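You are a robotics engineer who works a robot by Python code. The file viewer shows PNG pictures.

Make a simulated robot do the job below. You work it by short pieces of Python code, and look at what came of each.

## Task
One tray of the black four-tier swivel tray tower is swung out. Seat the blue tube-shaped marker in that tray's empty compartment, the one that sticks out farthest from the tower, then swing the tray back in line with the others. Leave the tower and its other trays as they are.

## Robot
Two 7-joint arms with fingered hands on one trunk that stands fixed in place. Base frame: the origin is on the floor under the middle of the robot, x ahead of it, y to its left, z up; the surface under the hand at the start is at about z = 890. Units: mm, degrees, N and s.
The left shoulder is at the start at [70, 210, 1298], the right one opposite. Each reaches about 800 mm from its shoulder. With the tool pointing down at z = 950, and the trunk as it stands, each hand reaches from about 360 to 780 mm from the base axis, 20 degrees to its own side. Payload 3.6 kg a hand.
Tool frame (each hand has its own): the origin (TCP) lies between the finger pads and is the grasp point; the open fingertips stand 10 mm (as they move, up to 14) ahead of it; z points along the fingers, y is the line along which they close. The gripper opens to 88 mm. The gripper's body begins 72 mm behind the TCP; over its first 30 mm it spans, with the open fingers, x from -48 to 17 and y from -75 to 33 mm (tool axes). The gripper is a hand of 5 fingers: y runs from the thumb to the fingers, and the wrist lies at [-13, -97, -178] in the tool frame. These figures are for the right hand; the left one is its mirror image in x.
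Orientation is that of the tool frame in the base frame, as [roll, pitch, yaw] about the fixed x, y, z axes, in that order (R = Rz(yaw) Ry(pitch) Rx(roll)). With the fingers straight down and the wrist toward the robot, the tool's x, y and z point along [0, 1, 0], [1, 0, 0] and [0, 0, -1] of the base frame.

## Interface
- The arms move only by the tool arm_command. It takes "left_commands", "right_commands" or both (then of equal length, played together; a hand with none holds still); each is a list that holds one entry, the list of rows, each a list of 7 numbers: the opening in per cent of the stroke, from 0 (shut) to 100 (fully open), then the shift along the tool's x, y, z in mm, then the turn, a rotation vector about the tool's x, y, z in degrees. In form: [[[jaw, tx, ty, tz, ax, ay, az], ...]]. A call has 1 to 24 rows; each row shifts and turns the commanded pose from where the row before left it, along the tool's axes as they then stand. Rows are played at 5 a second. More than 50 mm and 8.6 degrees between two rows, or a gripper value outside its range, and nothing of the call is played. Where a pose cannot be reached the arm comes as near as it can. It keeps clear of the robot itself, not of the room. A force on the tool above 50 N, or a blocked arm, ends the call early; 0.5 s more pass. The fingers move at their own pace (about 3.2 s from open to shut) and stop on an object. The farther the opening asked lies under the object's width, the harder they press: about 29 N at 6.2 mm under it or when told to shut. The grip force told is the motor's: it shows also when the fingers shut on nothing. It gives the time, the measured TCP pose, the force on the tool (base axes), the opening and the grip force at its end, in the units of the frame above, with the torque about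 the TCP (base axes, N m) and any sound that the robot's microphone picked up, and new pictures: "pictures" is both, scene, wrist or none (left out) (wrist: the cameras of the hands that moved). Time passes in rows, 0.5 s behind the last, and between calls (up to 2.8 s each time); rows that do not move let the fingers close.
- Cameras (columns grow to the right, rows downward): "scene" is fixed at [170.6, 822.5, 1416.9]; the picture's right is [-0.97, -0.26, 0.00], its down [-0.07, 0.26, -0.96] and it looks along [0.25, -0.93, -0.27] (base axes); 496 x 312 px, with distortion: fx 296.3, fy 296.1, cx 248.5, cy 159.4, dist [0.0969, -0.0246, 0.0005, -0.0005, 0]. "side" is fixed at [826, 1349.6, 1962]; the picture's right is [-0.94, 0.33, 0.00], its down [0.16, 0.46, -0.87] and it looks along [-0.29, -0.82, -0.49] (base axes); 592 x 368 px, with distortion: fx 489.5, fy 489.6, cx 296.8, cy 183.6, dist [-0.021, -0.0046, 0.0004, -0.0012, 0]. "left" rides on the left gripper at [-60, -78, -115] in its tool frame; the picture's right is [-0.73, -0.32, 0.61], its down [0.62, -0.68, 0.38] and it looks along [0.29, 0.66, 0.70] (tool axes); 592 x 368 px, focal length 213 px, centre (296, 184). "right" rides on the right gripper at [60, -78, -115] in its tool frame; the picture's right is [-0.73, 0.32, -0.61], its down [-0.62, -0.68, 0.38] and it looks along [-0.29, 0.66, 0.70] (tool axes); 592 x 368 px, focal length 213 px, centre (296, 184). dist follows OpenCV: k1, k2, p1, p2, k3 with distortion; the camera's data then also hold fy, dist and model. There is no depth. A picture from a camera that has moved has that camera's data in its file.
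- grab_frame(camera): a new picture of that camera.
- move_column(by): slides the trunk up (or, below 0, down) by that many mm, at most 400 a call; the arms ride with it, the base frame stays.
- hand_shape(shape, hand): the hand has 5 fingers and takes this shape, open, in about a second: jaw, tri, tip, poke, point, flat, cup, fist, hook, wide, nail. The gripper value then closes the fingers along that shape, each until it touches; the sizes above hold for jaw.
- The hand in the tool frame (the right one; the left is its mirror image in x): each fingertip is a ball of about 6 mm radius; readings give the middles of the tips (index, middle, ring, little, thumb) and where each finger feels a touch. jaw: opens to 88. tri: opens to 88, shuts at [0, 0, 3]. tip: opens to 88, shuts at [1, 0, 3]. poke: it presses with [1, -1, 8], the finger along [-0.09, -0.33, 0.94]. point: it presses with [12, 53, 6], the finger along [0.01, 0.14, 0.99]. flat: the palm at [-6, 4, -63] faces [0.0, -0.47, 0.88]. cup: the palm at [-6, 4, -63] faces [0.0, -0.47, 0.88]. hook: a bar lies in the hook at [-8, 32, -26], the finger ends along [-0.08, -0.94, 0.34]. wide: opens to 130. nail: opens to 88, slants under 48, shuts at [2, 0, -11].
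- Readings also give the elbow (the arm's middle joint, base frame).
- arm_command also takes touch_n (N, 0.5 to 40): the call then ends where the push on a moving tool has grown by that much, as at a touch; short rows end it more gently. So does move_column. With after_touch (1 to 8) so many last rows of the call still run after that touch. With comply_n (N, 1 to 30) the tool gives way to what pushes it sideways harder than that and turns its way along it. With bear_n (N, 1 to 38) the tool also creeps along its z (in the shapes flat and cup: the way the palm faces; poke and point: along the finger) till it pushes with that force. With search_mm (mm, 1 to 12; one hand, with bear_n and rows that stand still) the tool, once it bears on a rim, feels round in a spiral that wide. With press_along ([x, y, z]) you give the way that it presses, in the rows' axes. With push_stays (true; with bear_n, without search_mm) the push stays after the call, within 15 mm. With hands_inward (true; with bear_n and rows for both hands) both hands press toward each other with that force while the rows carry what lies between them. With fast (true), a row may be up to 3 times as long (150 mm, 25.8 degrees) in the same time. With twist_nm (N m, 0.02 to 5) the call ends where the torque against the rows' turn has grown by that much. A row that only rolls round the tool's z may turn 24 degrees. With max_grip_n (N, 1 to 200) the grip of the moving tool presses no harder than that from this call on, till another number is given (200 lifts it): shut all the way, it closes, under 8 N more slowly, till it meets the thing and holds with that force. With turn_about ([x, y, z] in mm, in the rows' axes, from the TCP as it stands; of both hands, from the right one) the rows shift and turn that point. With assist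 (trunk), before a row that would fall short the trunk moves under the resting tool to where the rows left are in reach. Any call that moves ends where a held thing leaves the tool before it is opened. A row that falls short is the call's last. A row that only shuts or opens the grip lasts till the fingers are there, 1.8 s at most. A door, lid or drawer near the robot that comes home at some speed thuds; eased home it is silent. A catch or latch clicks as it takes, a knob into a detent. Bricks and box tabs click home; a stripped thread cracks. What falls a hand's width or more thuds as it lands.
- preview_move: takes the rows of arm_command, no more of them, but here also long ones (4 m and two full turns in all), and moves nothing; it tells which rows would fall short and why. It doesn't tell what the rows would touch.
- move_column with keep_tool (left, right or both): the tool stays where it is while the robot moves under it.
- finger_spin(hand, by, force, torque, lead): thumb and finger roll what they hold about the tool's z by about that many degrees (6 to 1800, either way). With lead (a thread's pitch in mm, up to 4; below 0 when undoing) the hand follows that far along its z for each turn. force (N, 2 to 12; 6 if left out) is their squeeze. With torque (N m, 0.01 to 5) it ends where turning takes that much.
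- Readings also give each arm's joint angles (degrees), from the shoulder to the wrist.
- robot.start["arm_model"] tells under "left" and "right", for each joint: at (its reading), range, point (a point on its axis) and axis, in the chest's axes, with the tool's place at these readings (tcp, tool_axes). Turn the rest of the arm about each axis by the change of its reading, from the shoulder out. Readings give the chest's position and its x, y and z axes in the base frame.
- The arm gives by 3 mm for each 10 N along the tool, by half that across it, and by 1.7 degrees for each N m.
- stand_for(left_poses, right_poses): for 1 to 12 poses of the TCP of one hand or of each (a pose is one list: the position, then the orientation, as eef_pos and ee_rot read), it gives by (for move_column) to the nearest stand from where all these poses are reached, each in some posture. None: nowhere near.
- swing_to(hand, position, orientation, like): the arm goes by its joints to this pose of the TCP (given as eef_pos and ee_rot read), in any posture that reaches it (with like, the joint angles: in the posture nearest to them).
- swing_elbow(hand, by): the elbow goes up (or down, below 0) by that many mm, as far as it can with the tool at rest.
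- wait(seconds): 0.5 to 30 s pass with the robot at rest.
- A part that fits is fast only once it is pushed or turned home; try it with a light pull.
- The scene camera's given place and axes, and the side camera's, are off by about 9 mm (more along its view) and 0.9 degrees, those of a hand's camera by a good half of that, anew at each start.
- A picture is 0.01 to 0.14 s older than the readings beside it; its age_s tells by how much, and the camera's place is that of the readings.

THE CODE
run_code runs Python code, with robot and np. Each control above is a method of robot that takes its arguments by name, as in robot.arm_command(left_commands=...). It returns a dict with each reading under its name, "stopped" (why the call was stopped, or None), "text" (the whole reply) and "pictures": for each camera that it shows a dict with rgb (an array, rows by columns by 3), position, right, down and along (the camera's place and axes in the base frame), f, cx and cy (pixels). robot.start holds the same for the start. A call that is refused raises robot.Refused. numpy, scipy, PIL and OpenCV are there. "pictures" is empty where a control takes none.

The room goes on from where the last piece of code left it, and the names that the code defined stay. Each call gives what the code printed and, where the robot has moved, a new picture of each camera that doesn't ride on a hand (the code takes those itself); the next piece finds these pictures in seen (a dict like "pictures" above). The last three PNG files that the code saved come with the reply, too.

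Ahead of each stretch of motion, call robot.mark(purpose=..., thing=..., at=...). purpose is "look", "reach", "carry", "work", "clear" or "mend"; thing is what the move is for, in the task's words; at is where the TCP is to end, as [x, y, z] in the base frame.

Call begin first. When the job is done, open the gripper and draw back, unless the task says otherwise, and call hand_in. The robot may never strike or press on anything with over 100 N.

Request:
begin()

```text
The code runs in /workdir/runs/start0.
t: 0.0
left_eef_pos: [451.7, 245.1, 1443.3]
left_ee_rot: [-180.0, 0.0, 89.9]
left_ft_force: [-0.6, 0.6, 0.1]
left_moment: [0.0, 0.0, 0.0]
left_width: 87.7
left_grasp_force: 0.0
left_shape: jaw
left_fingertips: [[-5.2, 49.0, 2.2], [8.7, 50.4, 3.3], [22.7, 50.7, 0.3], [36.5, 48.1, -16.3], [0.2, -50.2, 0.9]]
left_joint angles: [-6.7, 135.7, 40.5, 100.8, 119.4, -73.0, 37.8]
left_elbow: [120.3, 410.9, 1526.2]
right_eef_pos: [469.9, -115.9, 1469.3]
right_ee_rot: [-179.8, 0.0, 90.1]
right_ft_force: [-0.5, -0.8, 0.1]
right_moment: [0.03, 0.03, 0.0]
right_width: 87.6
right_grasp_force: 0.0
right_shape: jaw
right_fingertips: [[4.6, 49.3, 1.8], [-9.4, 50.1, 2.8], [-23.0, 50.5, 0.6], [-36.1, 47.8, -16.3], [-0.3, -50.4, 1.6]]
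right_joint angles: [157.6, 30.1, -117.3, 90.7, -63.6, 80.0, -128.1]
right_elbow: [186.7, -342.8, 1548.9]
trunk travel left (down, up): [-833.0, 107.0]
chest position: [3.4, -0.6, 1308.0]
chest axes: [[1.0, 0.0004, -0.002], [-0.0004, 1.0, -0.0004], [0.002, 0.0004, 1.0]]
at 0 s; pictures: scene, side
```

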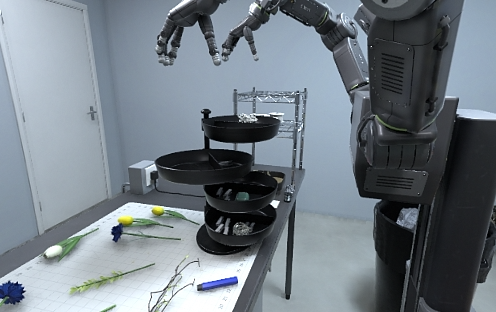

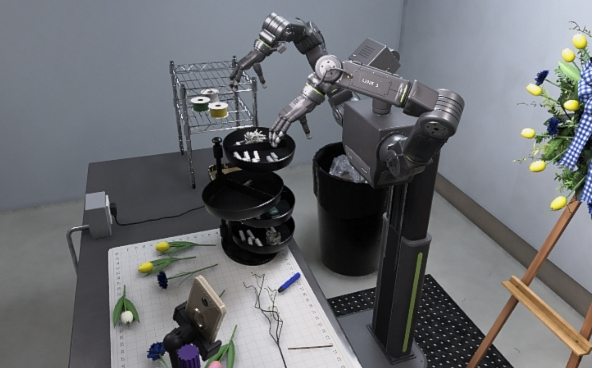

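```python
from PIL import Image
import cv2
print(robot.start.keys())
print(robot.start['arm_model'])
P={}
for c in ['scene','side','left','right']:
    r=robot.grab_frame(camera=c)
    p=r['pictures'][c]
    P[c]=p
    print(c,{k:(v if k!='rgb' else v.shape) for k,v in p.items()})
def save(p,name,s=2,crop=None):
    im=p['rgb'] if isinstance(p,dict) else p
    if crop: im=im[crop[1]:crop[3],crop[0]:crop[2]]
    im=cv2.resize(np.asarray(im),None,fx=s,fy=s,interpolation=cv2.INTER_CUBIC)
    Image.fromarray(im).save(name)
save(P['left'],'left.png'); save(P['right'],'right.png'); save(P['scene'],'scene.png',3)
```

```text
dict_keys(['stopped', 'text', 't', 'left_eef_pos', 'left_ee_rot', 'left_ft_force', 'left_moment', 'left_width', 'left_grasp_force', 'left_shape', 'left_fingertips', 'left_joint angles', 'left_elbow', 'right_eef_pos', 'right_ee_rot', 'right_ft_force', 'right_moment', 'right_width', 'right_grasp_force', 'right_shape', 'right_fingertips', 'right_joint angles', 'right_elbow', 'trunk travel left (down, up)', 'chest position', 'chest axes', 'pictures', 'arm_model'])
{'left': {'at': [-6.75, 135.69, 40.53, 100.84, 119.42, -72.99, 37.83], 'range': [[-66.0, 170.0], [-23.0, 147.0], [-147.0, 147.0], [2.0, 144.0], [-164.0, 164.0], [-81.0, 81.0], [-172.0, 172.0]], 'point': [[67.5, 141.8, -8.7], [67.5, 209.7, -8.6], [75.1, 274.0, 56.8], [116.3, 410.4, 220.1], [195.6, 373.0, 263.1], [349.5, 256.5, 307.2], [382.8, 256.5, 263.4]], 'axis': [[0.0, -1.0, -0.0004], [0.9933, 0.0001, -0.1155], [-0.0827, -0.6982, -0.7111], [0.5841, 0.5442, -0.6023], [-0.7775, 0.5881, -0.2226], [-0.4899, -0.7885, -0.3719], [-0.6044, -0.0002, 0.7967]], 'slides': [False, False, False, False, False, False, False], 'tcp': [447.0, 244.0, 129.7], 'tool_axes': [[0.0017, 1.0, 0.0015], [1.0, -0.0017, 0.0032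], [0.0032, 0.0015, -1.0]]}, 'right': {'at': [157.63, 30.13, -117.29, 90.73, -63.56, 79.95, -128.14], 'range': [[-66.0, 170.0], [-23.0, 147.0], [-147.0, 147.0], [2.0, 144.0], [-164.0, 164.0], [-81.0, 81.0], [-172.0, 172.0]], 'point': [[67.5, -142.9, -8.8], [67.5, -210.9, -8.8], [97.6, -257.1, 64.8], [185.2, -342.6, 243.6], [249.9, -284.7, 288.4], [366.6, -131.3, 333.8], [399.8, -131.2, 290.0]], 'axis': [[0.0, -1.0, -0.0004], [0.9255, 0.0002, -0.3788], [0.3276, -0.5023, 0.8002], [-0.7353, 0.3963, 0.5498], [0.5891, 0.7748, 0.2293], [-0.6275, 0.6174, -0.4743], [0.6041, 0.0017, -0.7969]], 'slides': [False, False, False, False, False, False, False], 'tcp': [463.9, -118.3, 156.3], 'tool_axes': [[-0.0013, 1.0, 0.0012], [1.0, 0.0013, 0.0028], [0.0028, 0.0012, -1.0]]}}
scene {'position': array([ 170.6,  822.5, 1416.9]), 'right': array([-0.9651, -0.2618,  0.    ]), 'down': array([-0.0719,  0.2649, -0.9616]), 'along': array([ 0.2518, -0.928 , -0.2745]), 'f': 296.3, 'cx': 248.5, 'cy': 159.4, 'fy': 296.1, 'dist': array([ 0.0969, -0.0246,  0.0005, -0.0005,  0.    ]), 'model': 'radial', 'age_s': 0.093, 'rgb': (312, 496, 3)}
side {'position': array([ 826. , 1349.6, 1962. ]), 'right': array([-0.9446,  0.3282,  0.    ]), 'down': array([ 0.1602,  0.4612, -0.8727]), 'along': array([-0.2864, -0.8244, -0.4883]), 'f': 489.5, 'cx': 296.8, 'cy': 183.6, 'fy': 489.6, 'dist': array([-0.021 , -0.0046,  0.0004, -0.0012,  0.    ]), 'model': 'radial', 'age_s': 0.077, 'rgb': (368, 592, 3)}
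left {'position': array([ 374.5,  185.6, 1557.1]), 'right': array([-0.325 , -0.725 , -0.6072]), 'down': array([-0.6813,  0.6248, -0.3812]), 'along': array([ 0.6558,  0.2899, -0.697 ]), 'f': 212.6, 'cx': 296.0, 'cy': 184.0, 'age_s': 0.093, 'rgb': (368, 592, 3)}
right {'position': array([ 391.6,  -57.2, 1585. ]), 'right': array([ 0.3249, -0.7253,  0.607 ]), 'down': array([-0.6801, -0.6252, -0.3829]), 'along': array([ 0.6572, -0.2884, -0.6963]), 'f': 212.6, 'cx': 296.0, 'cy': 184.0, 'age_s': 0.087, 'rgb': (368, 592, 3)}
at 0 s; pictures: left.png, right.png, scene.png
```

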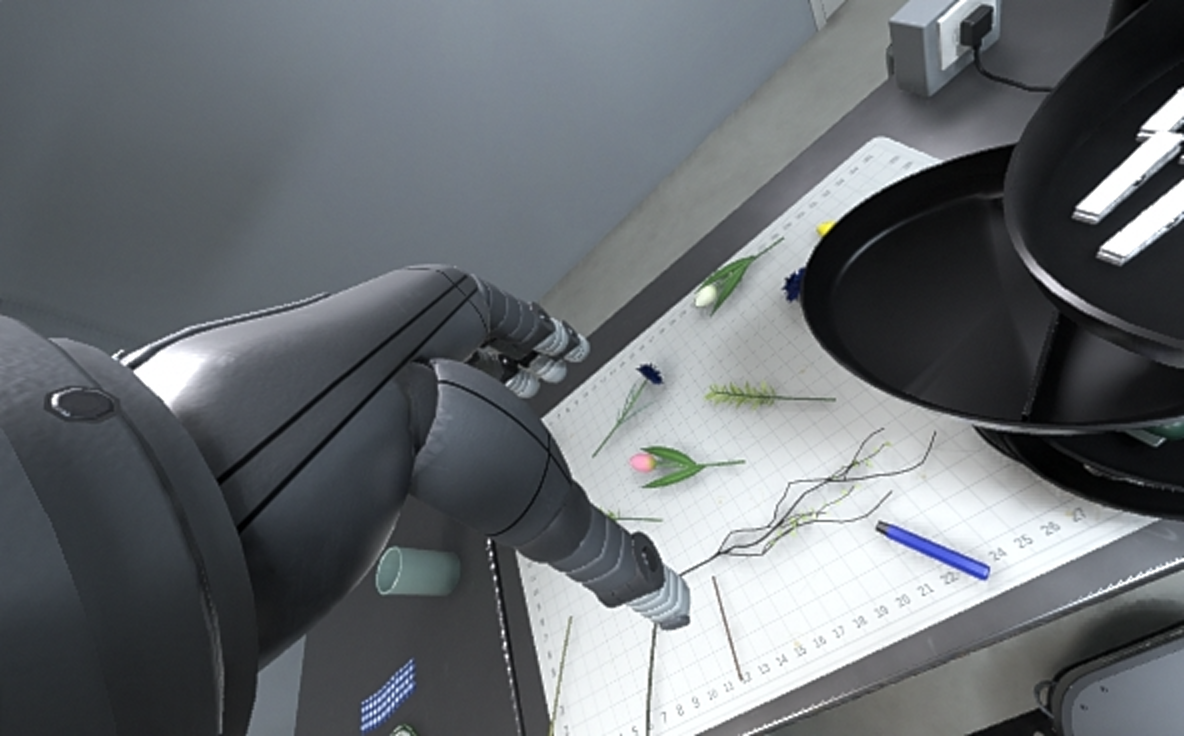

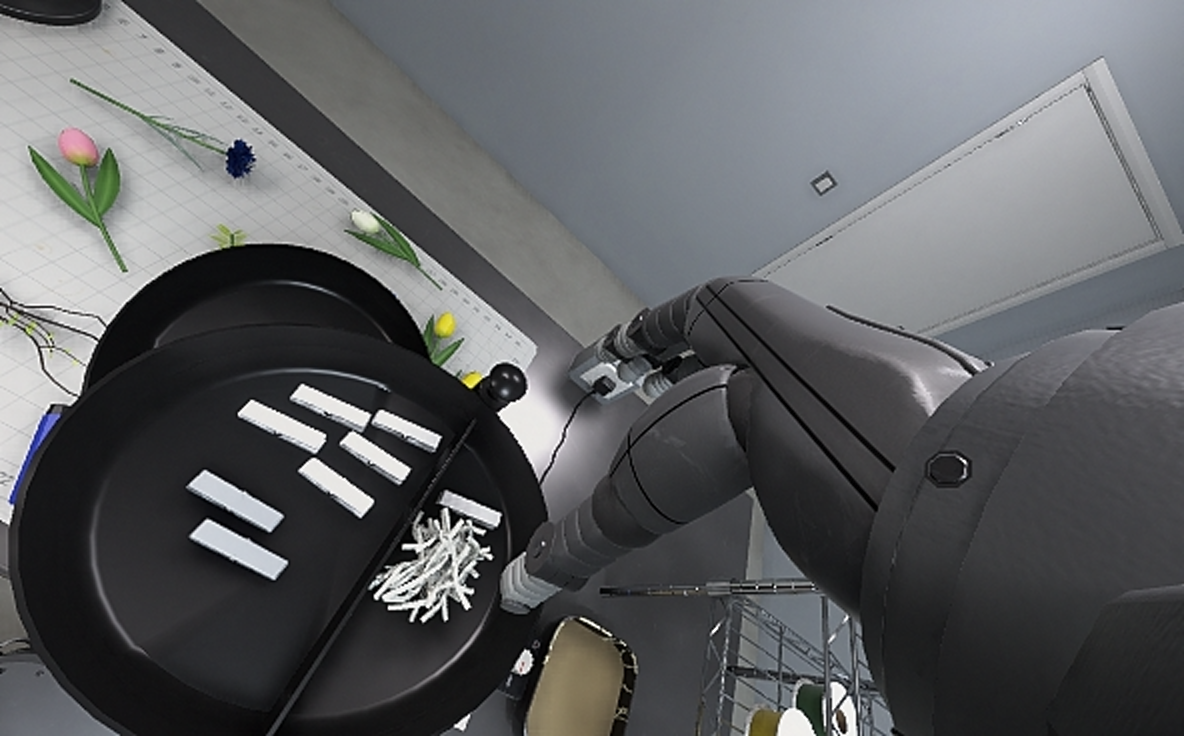

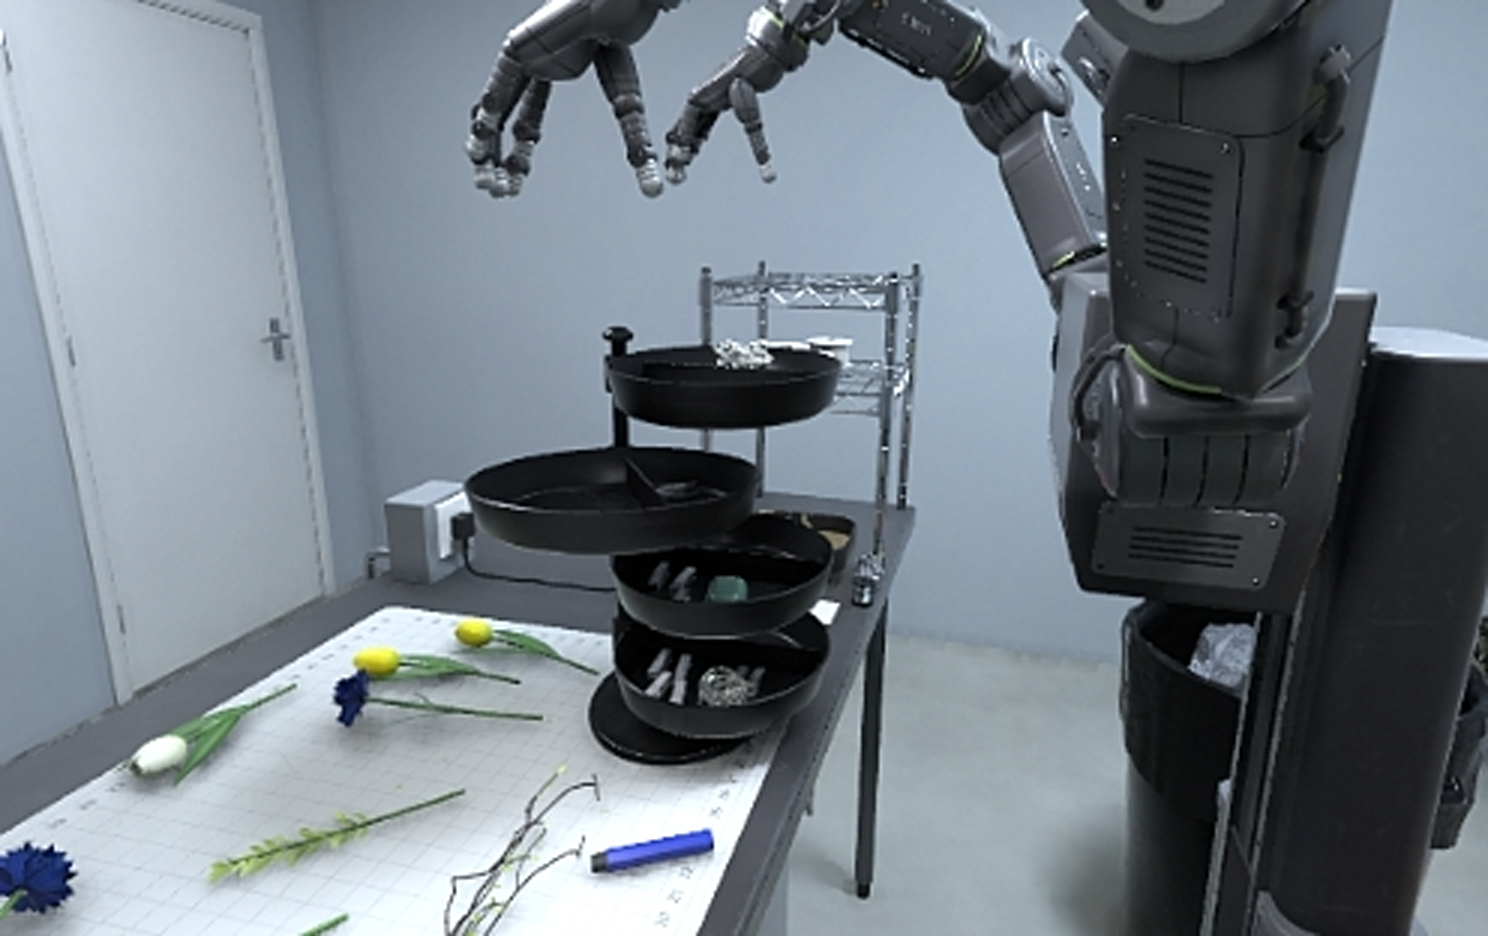

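```python
def gam(p,g=0.5):
    im=p['rgb'] if isinstance(p,dict) else p
    return (255*(im/255.)**g).astype(np.uint8)
save(gam(P['side'],0.6),'a.png',6,(170,100,340,310))
save(gam(P['scene'],0.6),'b.png',6,(140,95,310,305))
save(gam(P['left'],0.55),'c.png',4,(370,0,592,310))
```

```text
at 0 s; pictures: a.png, b.png, c.png
```

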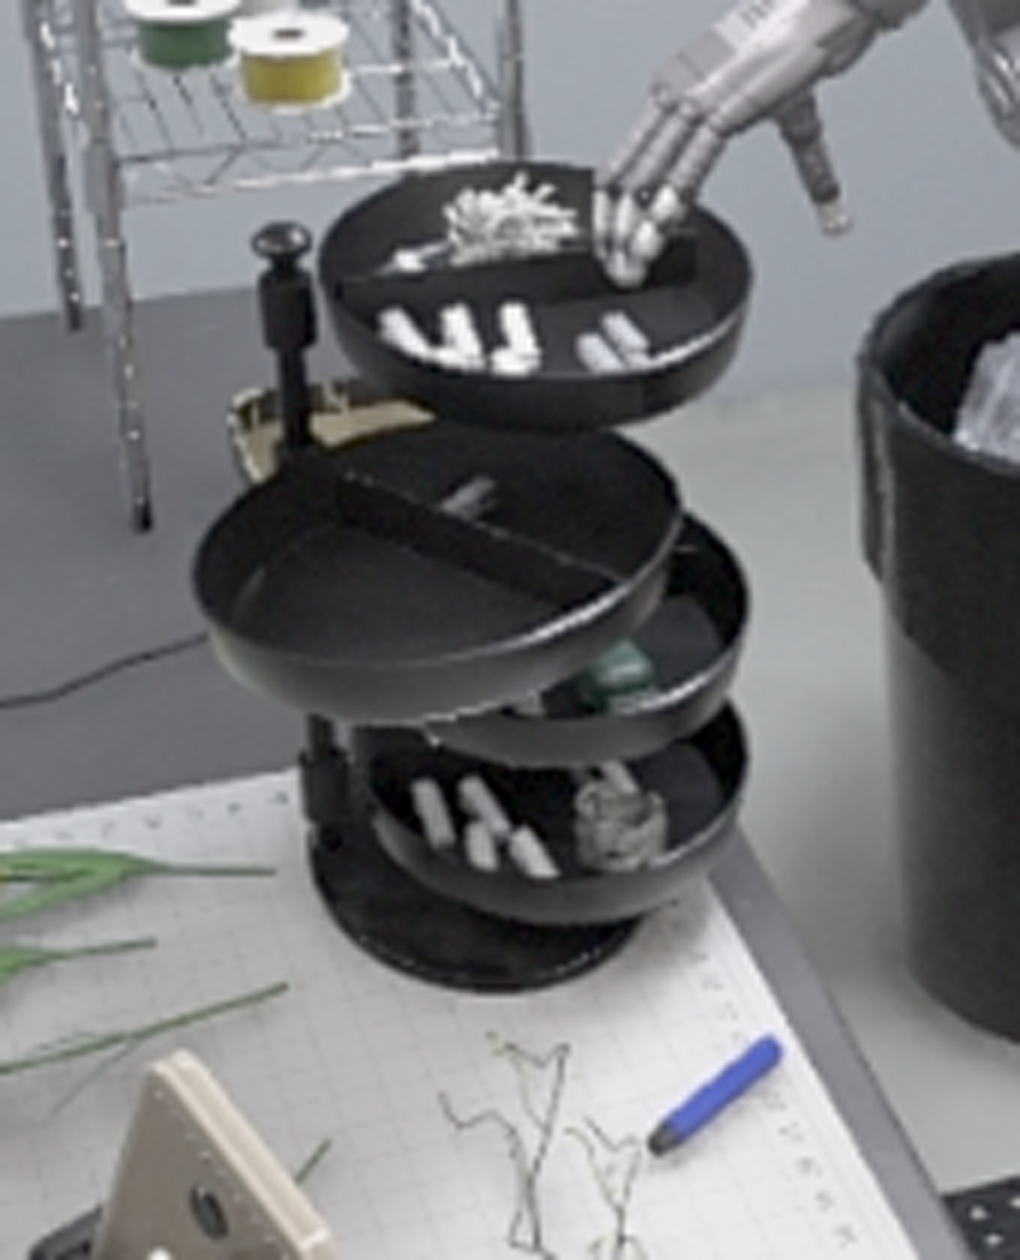

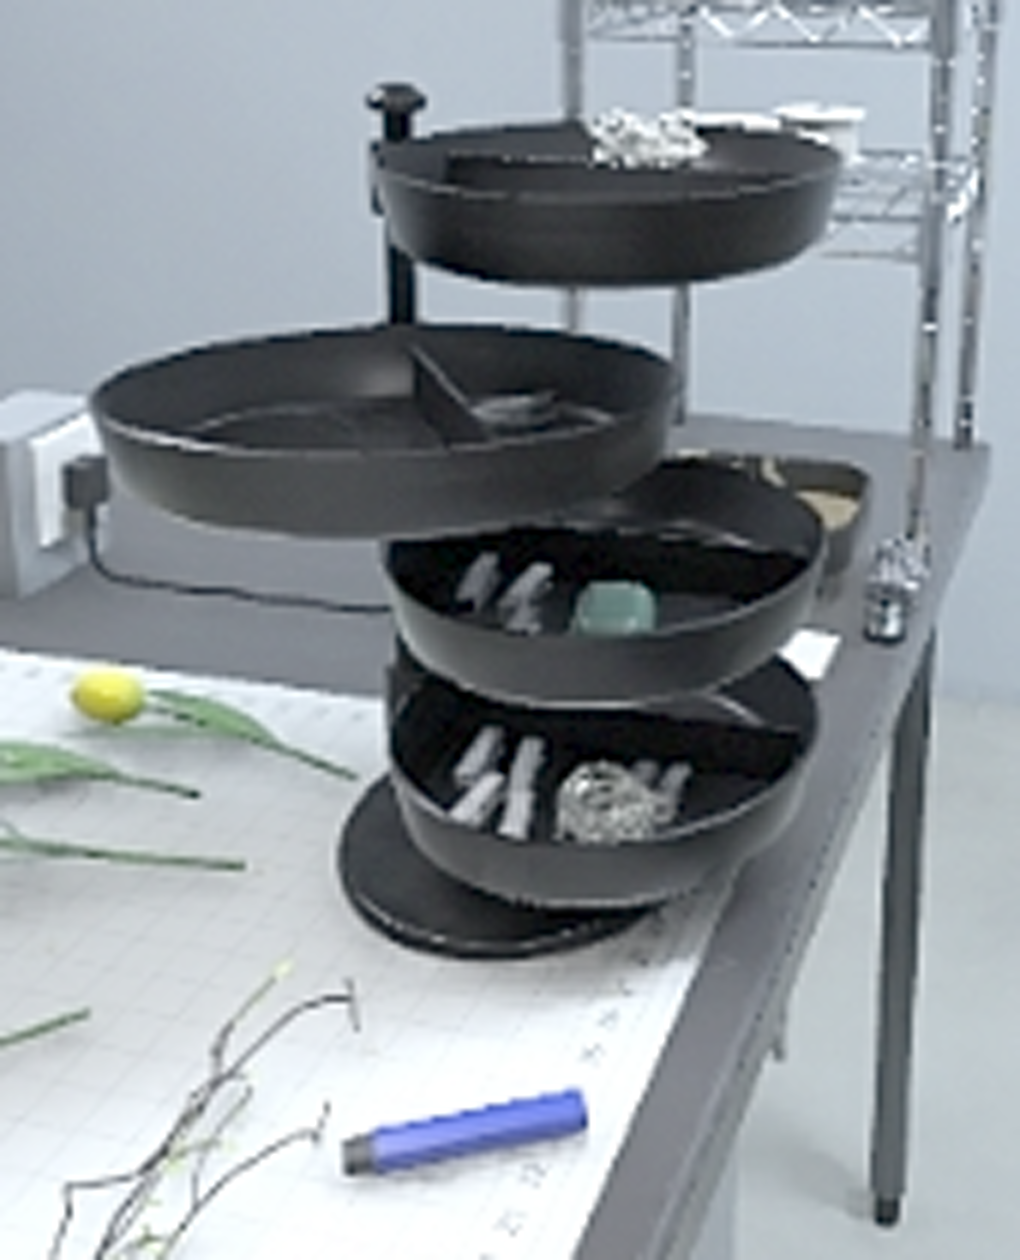

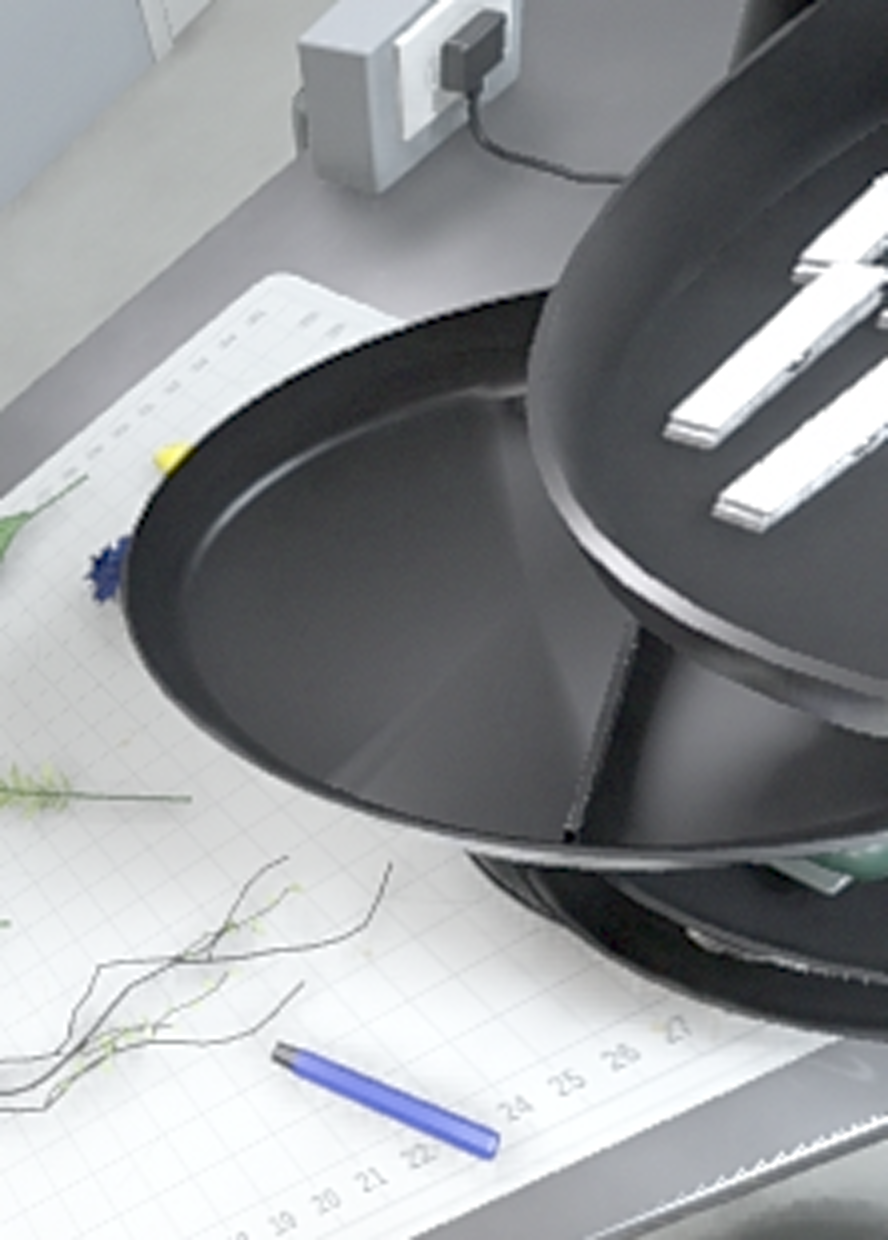

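```python
from scipy.spatial.transform import Rotation as Rot
from scipy.optimize import least_squares
np.set_printoptions(precision=1,suppress=True)
def Kd(p):
    K=np.array([[p['f'],0,p['cx']],[0,p.get('fy',p['f']),p['cy']],[0,0,1.]])
    return K,np.array(p.get('dist',np.zeros(5)),float)
def Rc(p): 
    M=np.array([p['right'],p['down'],p['along']],float)
    u,s,vt=np.linalg.svd(M); return u@vt
def ray(p,uv):
    K,d=Kd(p)
    x=cv2.undistortPoints(np.array([[uv]],float),K,d)[0,0]
    v=Rc(p).T@np.array([x[0],x[1],1.]); return v/np.linalg.norm(v)
def proj(p,X):
    K,d=Kd(p); X=np.atleast_2d(np.array(X,float))
    Y=(X-p['position'])@Rc(p).T
    uv,_=cv2.projectPoints(Y,np.zeros(3),np.zeros(3),K,d)
    return uv[:,0,:]
def onz(p,uv,z):
    v=ray(p,uv); return p['position']+v*(z-p['position'][2])/v[2]
def tri(obs):
    A=np.zeros((3,3));b=np.zeros(3)
    for p,uv in obs:
        v=ray(p,uv);M=np.eye(3)-np.outer(v,v);A+=M;b+=M@p['position']
    X=np.linalg.solve(A,b)
    return X,[ (proj(p,X)[0]-uv).round(1) for p,uv in obs]
def cr(u,v,s,x0,y0): return np.array([(u+.5)/s-.5+x0,(v+.5)/s-.5+y0])
sd=lambda u,v:cr(u,v,6,170,100); sc=lambda u,v:cr(u,v,6,140,95); lf=lambda u,v:cr(u,v,4,370,0)
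l2=lambda u,v:cr(u,v,2,0,0); s3=lambda u,v:cr(u,v,3,0,0)
print('tip',tri([(P['side'],sd(654,1146)),(P['scene'],sc(343,1157)),(P['left'],lf(274,1051))]))
print('end',tri([(P['side'],sd(775,1045)),(P['scene'],sc(585,1110)),(P['left'],lf(496,1146))]))
print('knob',tri([(P['side'],sd(282,240)),(P['scene'],sc(396,97)),(P['right'],l2(506,381))]))
print('stem',tri([(P['side'],sd(329,1141)),(P['scene'],s3(465,793)),(P['left'],lf(190,800))]))
for z in (890,900):
  print(z,onz(P['left'],lf(274,1051),z),onz(P['left'],lf(496,1146),z),onz(P['scene'],sc(343,1157),z),onz(P['scene'],sc(585,1110),z),onz(P['side'],sd(654,1146),z),onz(P['side'],sd(775,1045),z))
save(gam(P['right'],0.5),'a.png',4,(0,100,300,368))
save(gam(P['side'],0.7),'b.png',4,(60,150,380,368))
```

```text
tip (array([480. , 201.6, 883.1]), [array([2.7, 4. ]), array([ 0.5, -5. ]), array([ 0. , -2.1])])
end (array([389.5, 142. , 880.3]), [array([2.8, 4. ]), array([-0.5, -4.9]), array([ 0.8, -2.1])])
knob (array([ 585.4, -117.6, 1302.4]), [array([2.5, 1.3]), array([-2.6, -1.1]), array([2.9, 2.6])])
stem (array([645.3, 134.1, 877.7]), [array([1.8, 4.1]), array([ 1.2, -4. ]), array([-0.2, -1.5])])
890 [475.  204.7 890. ] [386.7 146.9 890. ] [469.2 227.  890. ] [378.2 172.9 890. ] [484.6 188.2 890. ] [395.4 130.5 890. ]
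900 [473.5 204.4 900. ] [386.5 147.4 900. ] [463.5 238.3 900. ] [374.3 185.2 900. ] [487.8 199.  900. ] [399.4 141.9 900. ]
at 0 s; pictures: a.png, b.png
```

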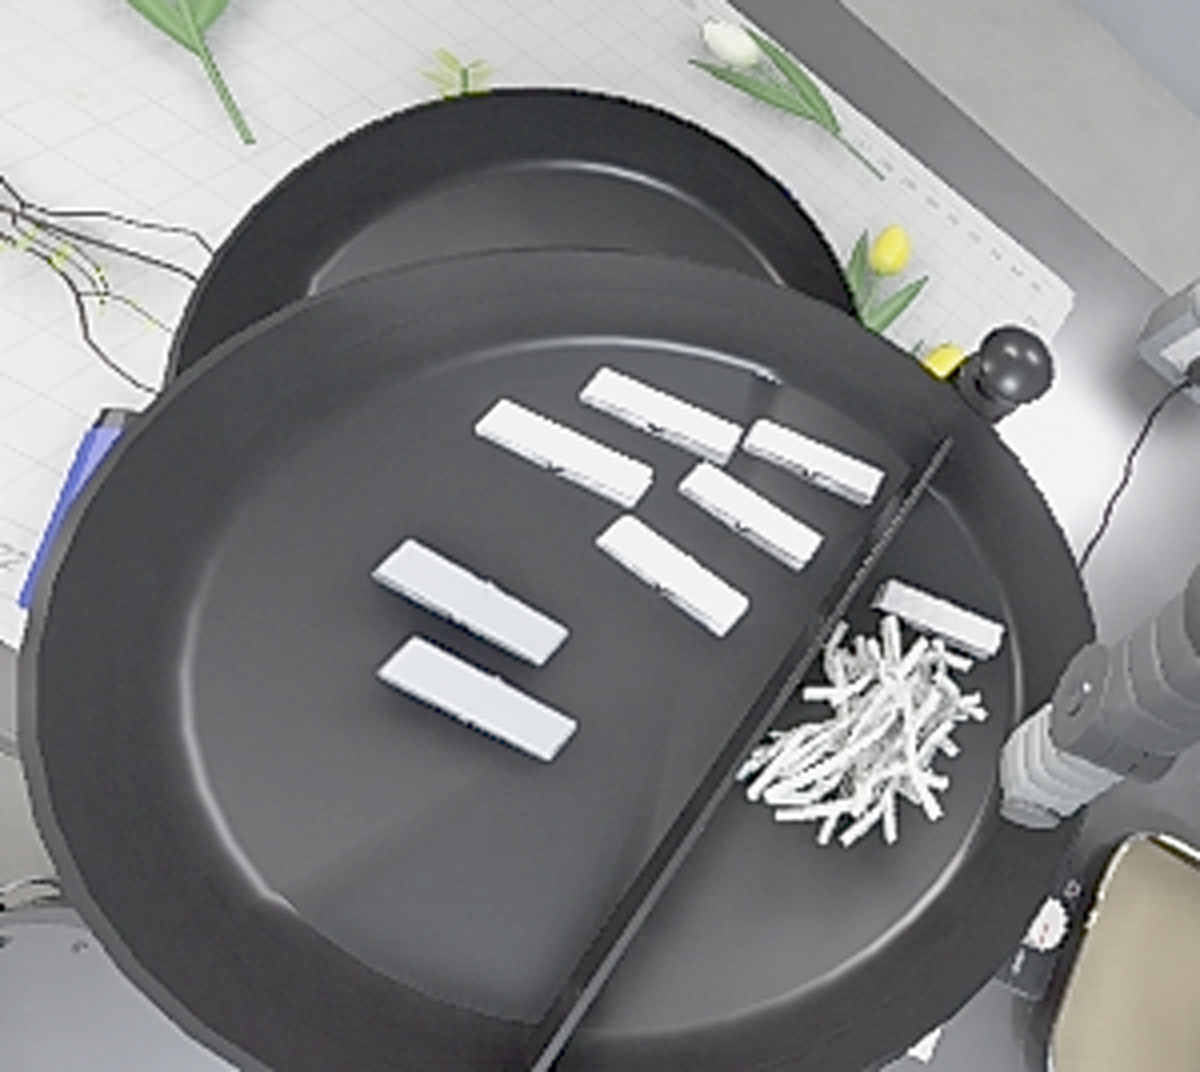

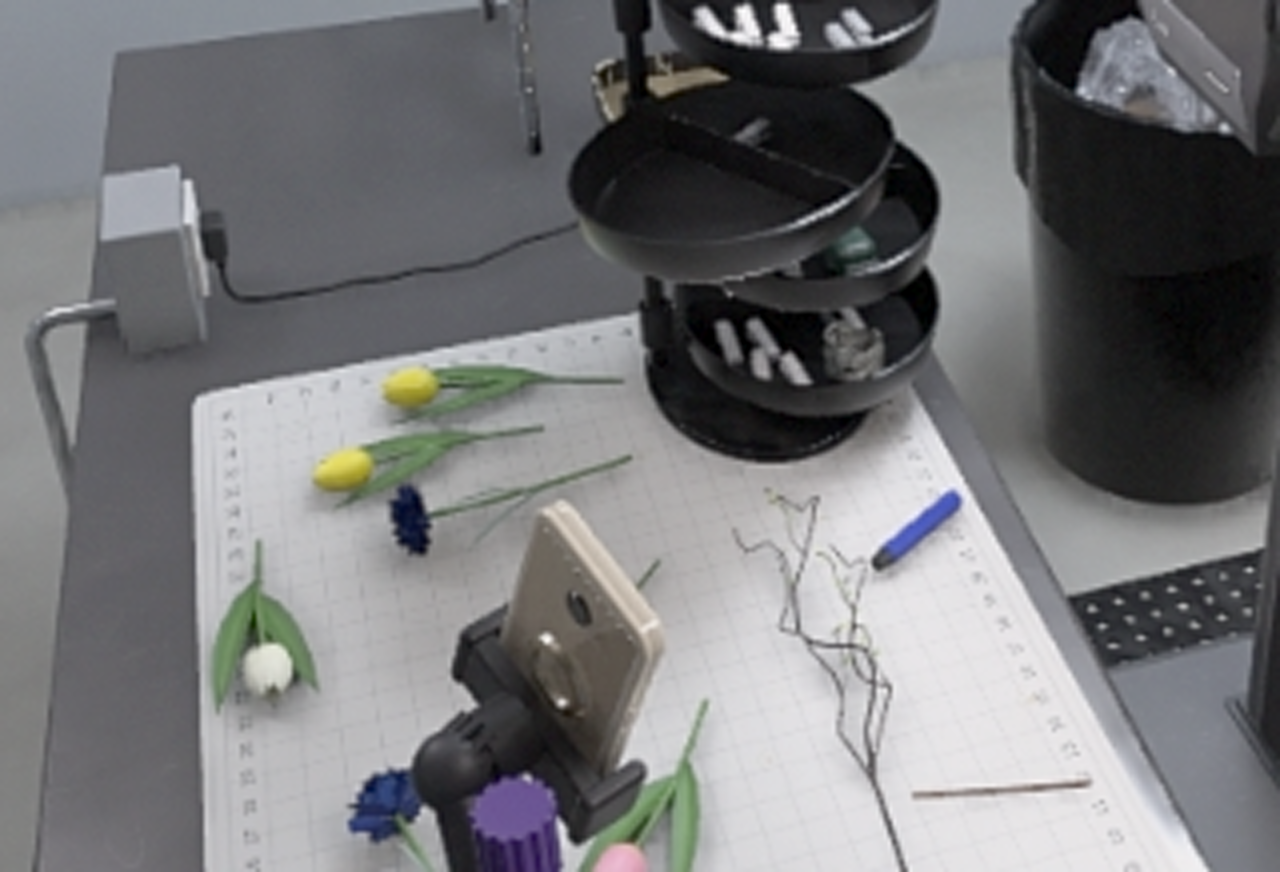

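```python
s4=lambda u,v:cr(u,v,4,60,150); r4=lambda u,v:cr(u,v,4,0,100)
st=robot.start
def pose(r,h): return np.array(r[h+'_eef_pos'],float),Rot.from_euler('xyz',r[h+'_ee_rot'],degrees=True).as_matrix()
def tips(r,h):
    p,R=pose(r,h); return p+np.array(r[h+'_fingertips'])@R.T
def draw(p,pts,name,s=4,crop=None,g=0.6,lines=None):
    im=gam(p,g); crop=crop or (0,0,im.shape[1],im.shape[0])
    im=cv2.resize(im[crop[1]:crop[3],crop[0]:crop[2]],None,fx=s,fy=s,interpolation=cv2.INTER_CUBIC).copy()
    cols=[(255,0,0),(0,255,0),(0,200,255),(255,255,0),(255,0,255),(255,128,0)]
    for i,X in enumerate(pts):
        X=np.atleast_2d(X)
        ok=((X-p['position'])@np.array(p['along']))>5
        if not ok.any(): continue
        for uv in proj(p,X[ok]):
            q=((uv-np.array(crop[:2])+.5)*s-.5)
            if abs(q).max()<1e4: cv2.circle(im,(int(round(q[0])),int(round(q[1]))),2 if len(X)<20 else 1,cols[i%6],-1)
    Image.fromarray(im).save(name)
draw(P['scene'],[tips(st,'left'),tips(st,'right')],'a.png',8,(145,0,285,80))
draw(P['side'],[tips(st,'left'),tips(st,'right')],'b.png',8,(215,40,335,160))
```

```text
at 0 s; pictures: a.png, b.png
```

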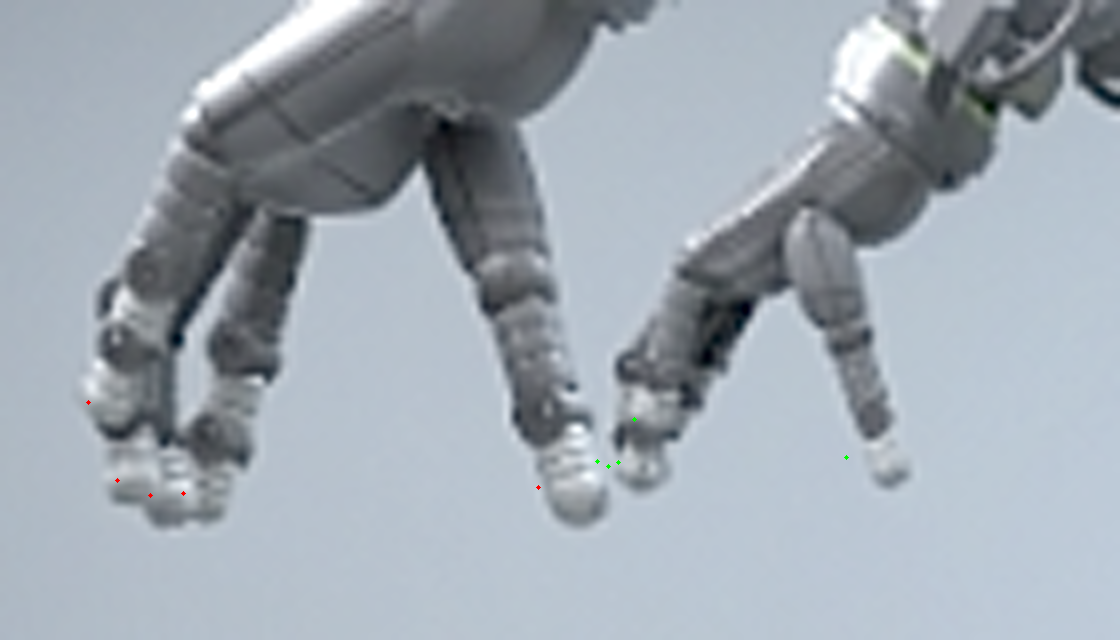

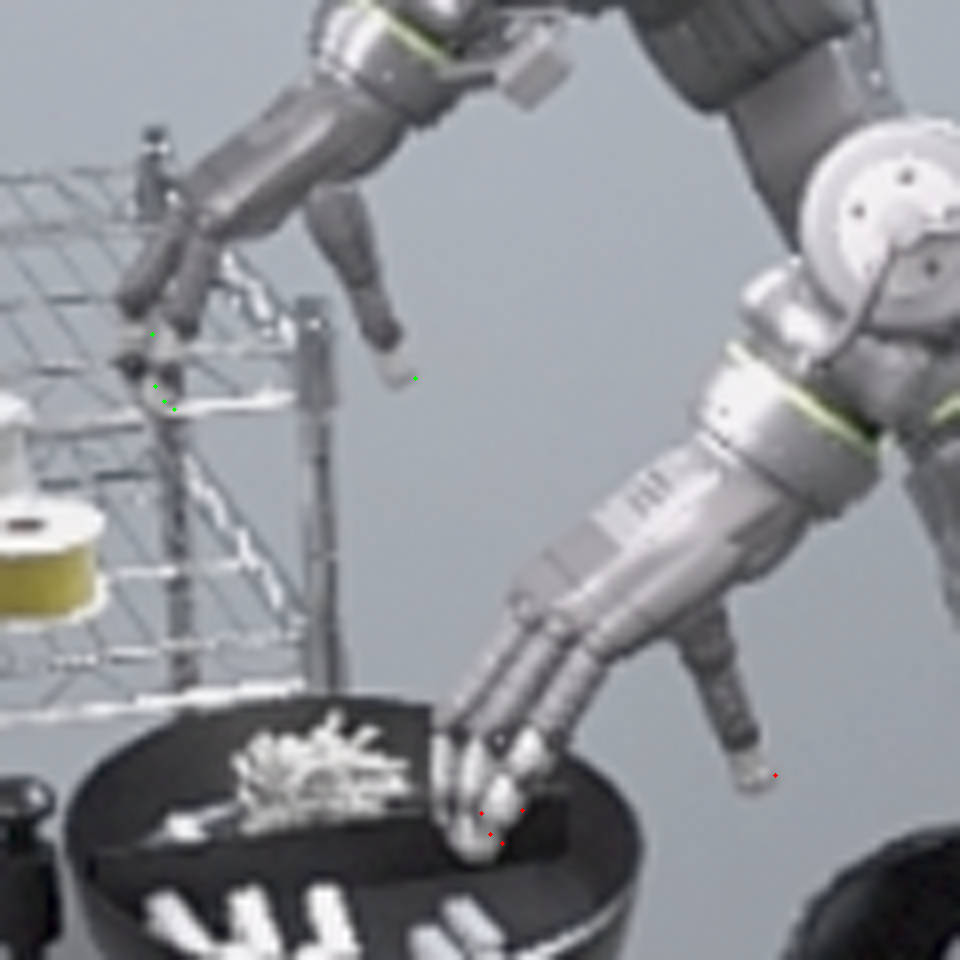

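```python
feat={
'tip':dict(side=sd(654,1146),scene=sc(343,1157),left=lf(274,1051)),
'end':dict(side=sd(775,1045),scene=sc(585,1110),left=lf(494,1146)),
'knob':dict(side=sd(282,240),scene=sc(396,97),right=l2(506,381)),
'gstem':dict(side=sd(329,1141),scene=s3(465,793),left=lf(190,800)),
'y1':dict(side=s4(411,386),scene=s3(474,632)),
'y1s':dict(side=s4(623,381),scene=s3(598,672)),
'y2':dict(side=s4(343,469),scene=s3(376,661),right=l2(444,324)),
'y2s':dict(side=s4(542,428),scene=s3(520,681)),
'bs':dict(side=s4(631,458),scene=s3(542,717)),
'w':dict(side=s4(267,669),scene=s3(160,755),left=l2(707,295),right=l2(365,221)),
'ws':dict(side=s4(259,541),scene=s3(296,686),left=l2(783,238),right=l2(442,290)),
'ps':dict(side=s4(706,701),scene=s3(347,917),left=l2(745,461),right=l2(125,271)),
'p':dict(left=l2(642,462),right=l2(78,147)),
'b2':dict(side=s4(385,803),left=l2(650,373),right=l2(239,158),scene=s3(33,877)),
'b2s':dict(left=l2(594,456),right=l2(71,80)),
'k1':dict(side=s4(913,795),left=l2(714,577)),
'k2':dict(side=s4(1089,782),left=l2(741,680)),
'mat':dict(side=s4(196,397),left=l2(878,136),right=l2(537,347),scene=s3(385,607)),
}
fixed=[('scene',tips(st,'left')[4],cr(577,497,8,145,0)),('scene',tips(st,'right')[4],cr(889,469,8,145,0)),
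('side',tips(st,'left')[4],cr(753,775,8,215,40)),('side',tips(st,'right')[4],cr(396,370,8,215,40)),
('left',tips(st,'left')[4],l2(673,610)),('right',tips(st,'right')[4],l2(517,596))]
cams=['scene','side','left','right']
def adj(p,d):
    q=dict(p); R=Rc(p); q['position']=p['position']+R.T@d[:3]
    R2=Rot.from_rotvec(np.radians(d[3:6])).as_matrix().T@R
    q['right'],q['down'],q['along']=R2; return q
names=list(feat)
X0=np.array([tri([(P[c],uv) for c,uv in feat[n].items()])[0] for n in names])
def res(x):
    D=x[:24].reshape(4,6);X=x[24:-1].reshape(-1,3);Q={c:adj(P[c],D[i]) for i,c in enumerate(cams)};r=[]
    for n,Xn in zip(names,X):
        for c,uv in feat[n].items(): r+=list((proj(Q[c],Xn)[0]-uv)/0.5)
        if n in('gstem','y1s','y2s','bs','ws','ps','b2s','k1','k2','mat'): r.append((Xn[2]-x[-1]-(0 if n=='mat' else 2.5))/2)
    for c,Xn,uv in fixed: r+=list((proj(Q[c],Xn)[0]-uv)/(0.6 if c in('scene','side') else 3))
    for i in range(4):
        k=1 if i<2 else .55
        r+=list(D[i,:3]/(6*k))+list(D[i,3:]/(.55*k))
    return np.array(r)
s=least_squares(res,np.r_[np.zeros(24),X0.ravel(),890],loss='soft_l1')
D=s.x[:24].reshape(4,6);print(D.round(2), s.cost,s.x[-1])
DD={c:D[i] for i,c in enumerate(cams)}
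Q={c:adj(P[c],DD[c]) for c in cams}
for n in names: print(n,*tri([(Q[c],uv) for c,uv in feat[n].items()]))
for c,Xn,uv in fixed: print(c,proj(Q[c],Xn)[0]-uv)
```

```text
[[-7.5 -9.7 28.5  0.2 -0.3 -0.8]
 [ 1.9 -2.2 -1.5 -0.2  0.3 -0.3]
 [-3.4 -1.5  1.2 -0.1 -0.3 -0.3]
 [ 2.3 -0.8 -2.5 -0.1  0.   0.3]] 17.443472897791846 890.2038308308568
tip [479.1 207.2 900.3] [array([ 0., -0.]), array([0.1, 0. ]), array([-0.1, -0.1])]
end [391.4 150.3 899.9] [array([-0.2,  0.2]), array([-0.1, -0.2]), array([0.4, 0.5])]
knob [ 585.1 -112.2 1306. ] [array([ 0.1, -0.2]), array([-0.2,  0.2]), array([0.1, 0.1])]
gstem [641.1 141.4 893.7] [array([-0.1,  0.3]), array([ 0.1, -0.4]), array([0.1, 0.1])]
y1 [ 805.4 -136.6  910.8] [array([-0. ,  0.2]), array([ 0.1, -0.1])]
y1s [ 621.3 -109.7  893. ] [array([ 0. , -0.2]), array([-0.1,  0.2])]
y2 [871.3 -34.7 911.7] [array([0.1, 0.3]), array([ 0.1, -0.2]), array([ 0.1, -0. ])]
y2s [702.  -66.2 891.5] [array([ 0. , -0.2]), array([-0.1,  0.2])]
bs [636.2   2.3 893.2] [array([-0. , -0.2]), array([-0.1,  0.3])]
w [942.3 182.1 910. ] [array([ 0.1, -0.1]), array([0.3, 0. ]), array([-0.5,  0.2]), array([0.3, 0.3])]
ws [944.4  11.9 892.7] [array([-0.1,  0.1]), array([-0.2, -0. ]), array([ 0.5, -0.3]), array([-0.3, -0.1])]
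ps [640.9 300.1 892. ] [array([-0.4,  0.1]), array([ 0.2, -0.2]), array([ 0. , -0.1]), array([-0.8,  0.1])]
p [741.6 456.5 897.9] [array([0.1, 0.1]), array([ 0.1, -0.1])]
b2 [870.5 352.3 923.7] [array([ 0.3, -0.1]), array([-0., -0.]), array([ 0.3, -0. ]), array([-0.2,  0.3])]
b2s [820.  548.2 891.6] [array([-0., -0.]), array([-0.,  0.])]
k1 [522.8 434.  892.1] [array([0.1, 0. ]), array([-0. , -0.1])]
k2 [402.3 464.5 893.7] [array([ 0.1, -0. ]), array([-0. , -0.1])]
mat [ 989.9 -209.3  891.3] [array([0.1, 0.1]), array([-0.9,  0.1]), array([0.3, 0. ]), array([0.6, 0.1])]
scene [ 0.1 -0.1]
scene [-0.1  0. ]
side [ 0.  -0.5]
side [-0.   0.1]
left [-0.7 -0.9]
right [ 0.  -0.8]
at 0 s; pictures: none, as the robot has not moved
```

```python
rim3={'side':[sd(*a) for a in [(193,580),(215,522),(260,482),(340,445),(660,470),(681,510),(670,550),(620,595),(540,635),(440,660),(350,664),(270,652),(215,622)]],
'scene':[sc(*a) for a in [(88,405),(130,370),(220,342),(330,326),(450,323),(560,330),(640,350),(680,380),(650,412),(560,436),(440,451),(300,452),(180,443),(110,425)]],
'left':[lf(*a) for a in [(548,287),(450,307),(350,345),(250,402),(180,465),(135,530),(120,590),(135,650),(180,715),(250,772),(350,820),(470,853),(600,869),(720,867)]],
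'right':[r4(*a) for a in [(170,370),(200,270),(260,195),(350,130),(450,95),(550,87),(650,103),(750,160),(820,240),(860,320)]]}
rim4={'side':[sd(*a) for a in [(318,270),(345,215),(410,175),(510,159),(590,167),(700,203),(740,240),(753,275),(735,320),(680,357),(600,376),(500,377),(400,352),(340,315)]],
'scene':[sc(*a) for a in [(378,165),(420,138),(500,124),(580,120),(750,128),(820,147),(840,165),(800,187),(700,199),(560,198),(440,187)]],
'left':[lf(*a) for a in [(830,0),(730,75),(630,172),(560,262),(528,350),(528,430),(555,510),(610,590)]],
'right':[r4(*a) for a in [(20,700),(35,570),(90,460),(170,380),(300,297),(450,255),(590,245),(720,265),(850,318),(1000,435),(1080,565),(1097,650),(40,820),(100,930),(200,1040)]]}
rim2={'side':[sd(*a) for a in [(690,517),(730,555),(750,605),(735,655),(690,692),(620,715),(540,718)]],
'scene':[sc(*a) for a in [(383,555),(410,595),(480,622),(580,637),(690,628),(770,600),(815,565),(824,535),(800,497),(750,470)]]}
rim1={'side':[sd(*a) for a in [(735,715),(749,760),(735,810),(690,850),(620,876),(540,880),(450,862),(390,820),(360,770)]],
'scene':[sc(*a) for a in [(388,745),(410,790),(480,828),(580,845),(690,830),(770,790),(810,750),(819,715),(805,680)]]}
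def circ(c,n=360):
    a=np.linspace(0,2*np.pi,n,endpoint=False);return np.c_[c[0]+c[3]*np.cos(a),c[1]+c[3]*np.sin(a),np.full(n,c[2])]
def fitc(obs,c0,fixr=None,fixz=None):
    def f(c):
        r=[]
        for p,uvs in obs:
            C=circ(c,1440);C=C[(C-p['position'])@p['along']>10]
            U=proj(p,C)
            for uv in uvs:
                i=np.argmin(np.linalg.norm(U-uv,axis=1));t=U[(i+1)%len(U)]-U[i-1];t/=np.linalg.norm(t)
                r.append(t[0]*(uv-U[i])[1]-t[1]*(uv-U[i])[0])
        if fixr: r.append((c[3]-fixr)*5)
        if fixz: r.append((c[2]-fixz)*5)
        return np.array(r)
    s=least_squares(f,c0,loss='soft_l1',diff_step=1e-4);return s.x,np.sqrt(np.mean(s.fun**2))
c3,e=fitc([(Q[c],v) for c,v in rim3.items()],[540,30,1180,135]);print(c3,e)
c4,e=fitc([(Q[c],v) for c,v in rim4.items()],[450,-80,1280,135]);print(c4,e)
c2,e=fitc([(Q[c],v) for c,v in rim2.items()],[450,-80,1080,135]);print(c2,e)
c1,e=fitc([(Q[c],v) for c,v in rim1.items()],[450,-80,990,135]);print(c1,e)
post=np.array([585.1,-112.2])
for c in(c1,c2,c3,c4): d=c[:2]-post;print(np.linalg.norm(d),np.degrees(np.arctan2(d[1],d[0])))
pl=np.c_[np.full(60,post[0]),np.full(60,post[1]),np.linspace(890,1306,60)]
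draw(Q['side'],[circ(c3),circ(c4),circ(c2),circ(c1),pl],'a.png',6,(170,100,340,310))
draw(Q['scene'],[circ(c3),circ(c4),circ(c2),circ(c1),pl],'b.png',6,(140,95,310,305))
draw(Q['left'],[circ(c3),circ(c4),circ(c2),circ(c1),pl],'c.png',4,(370,0,592,310))
for z in (c3[2],c3[2]-5,c3[2]-10):
    print('div3',onz(Q['left'],lf(570,833),z),onz(Q['left'],lf(636,625),z),onz(Q['side'],sd(345,472),z),onz(Q['side'],sd(610,580),z),onz(Q['scene'],sc(412,345),z),onz(Q['scene'],sc(495,438),z))
for z in (c4[2],c4[2]-5,c4[2]-10):
    print('div4',onz(Q['right'],r4(947,440),z),onz(Q['right'],r4(541,1068),z),onz(Q['side'],sd(335,283),z),onz(Q['side'],sd(695,238),z))
```

```text
[ 544.4   16.4 1181.   125.2] 3.2605012216004456
[ 457.9  -62.4 1286.7  116.7] 5.157524225965514
[ 452.7  -67.6 1077.8  120.9] 1.4540773764133597
[452.3 -66.9 966.4 117.9] 1.2897653887702571
140.30199471691762 161.16615008881715
139.69192374878827 161.39299138339362
134.91836205265483 107.53779344319099
136.66372187314704 158.6092254311326
div3 [ 448.8   83.  1181. ] [ 492.5   19.2 1181. ] [ 568.1  -69.3 1181. ] [ 462.6   89.2 1181. ] [ 557.7  -62.9 1181. ] [ 456.4   81.2 1181. ]
div3 [ 449.7   81.6 1176. ] [ 494.   17. 1176.] [ 566.5  -78.3 1176. ] [ 460.3   81.1 1176. ] [ 565.5  -81.  1176. ] [ 462.1   66.1 1176. ]
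div3 [ 450.7   80.3 1171. ] [ 495.5   14.8 1171. ] [ 564.9  -87.4 1171. ] [ 458.    73.1 1171. ] [ 573.4  -99.  1171. ] [ 467.8   51.1 1171. ]
div4 [ 551.1 -110.7 1286.7] [ 355.9 -112.8 1286.7] [ 562.6  -88.7 1286.7] [ 359.3  -83.3 1286.7]
div4 [ 553.8 -111.6 1281.7] [ 355.3 -113.7 1281.7] [ 560.7  -99.4 1281.7] [ 355.9  -93.8 1281.7]
div4 [ 556.4 -112.4 1276.7] [ 354.7 -114.6 1276.7] [ 558.8 -110.  1276.7] [ 352.4 -104.4 1276.7]
at 0 s; pictures: a.png, b.png, c.png
```

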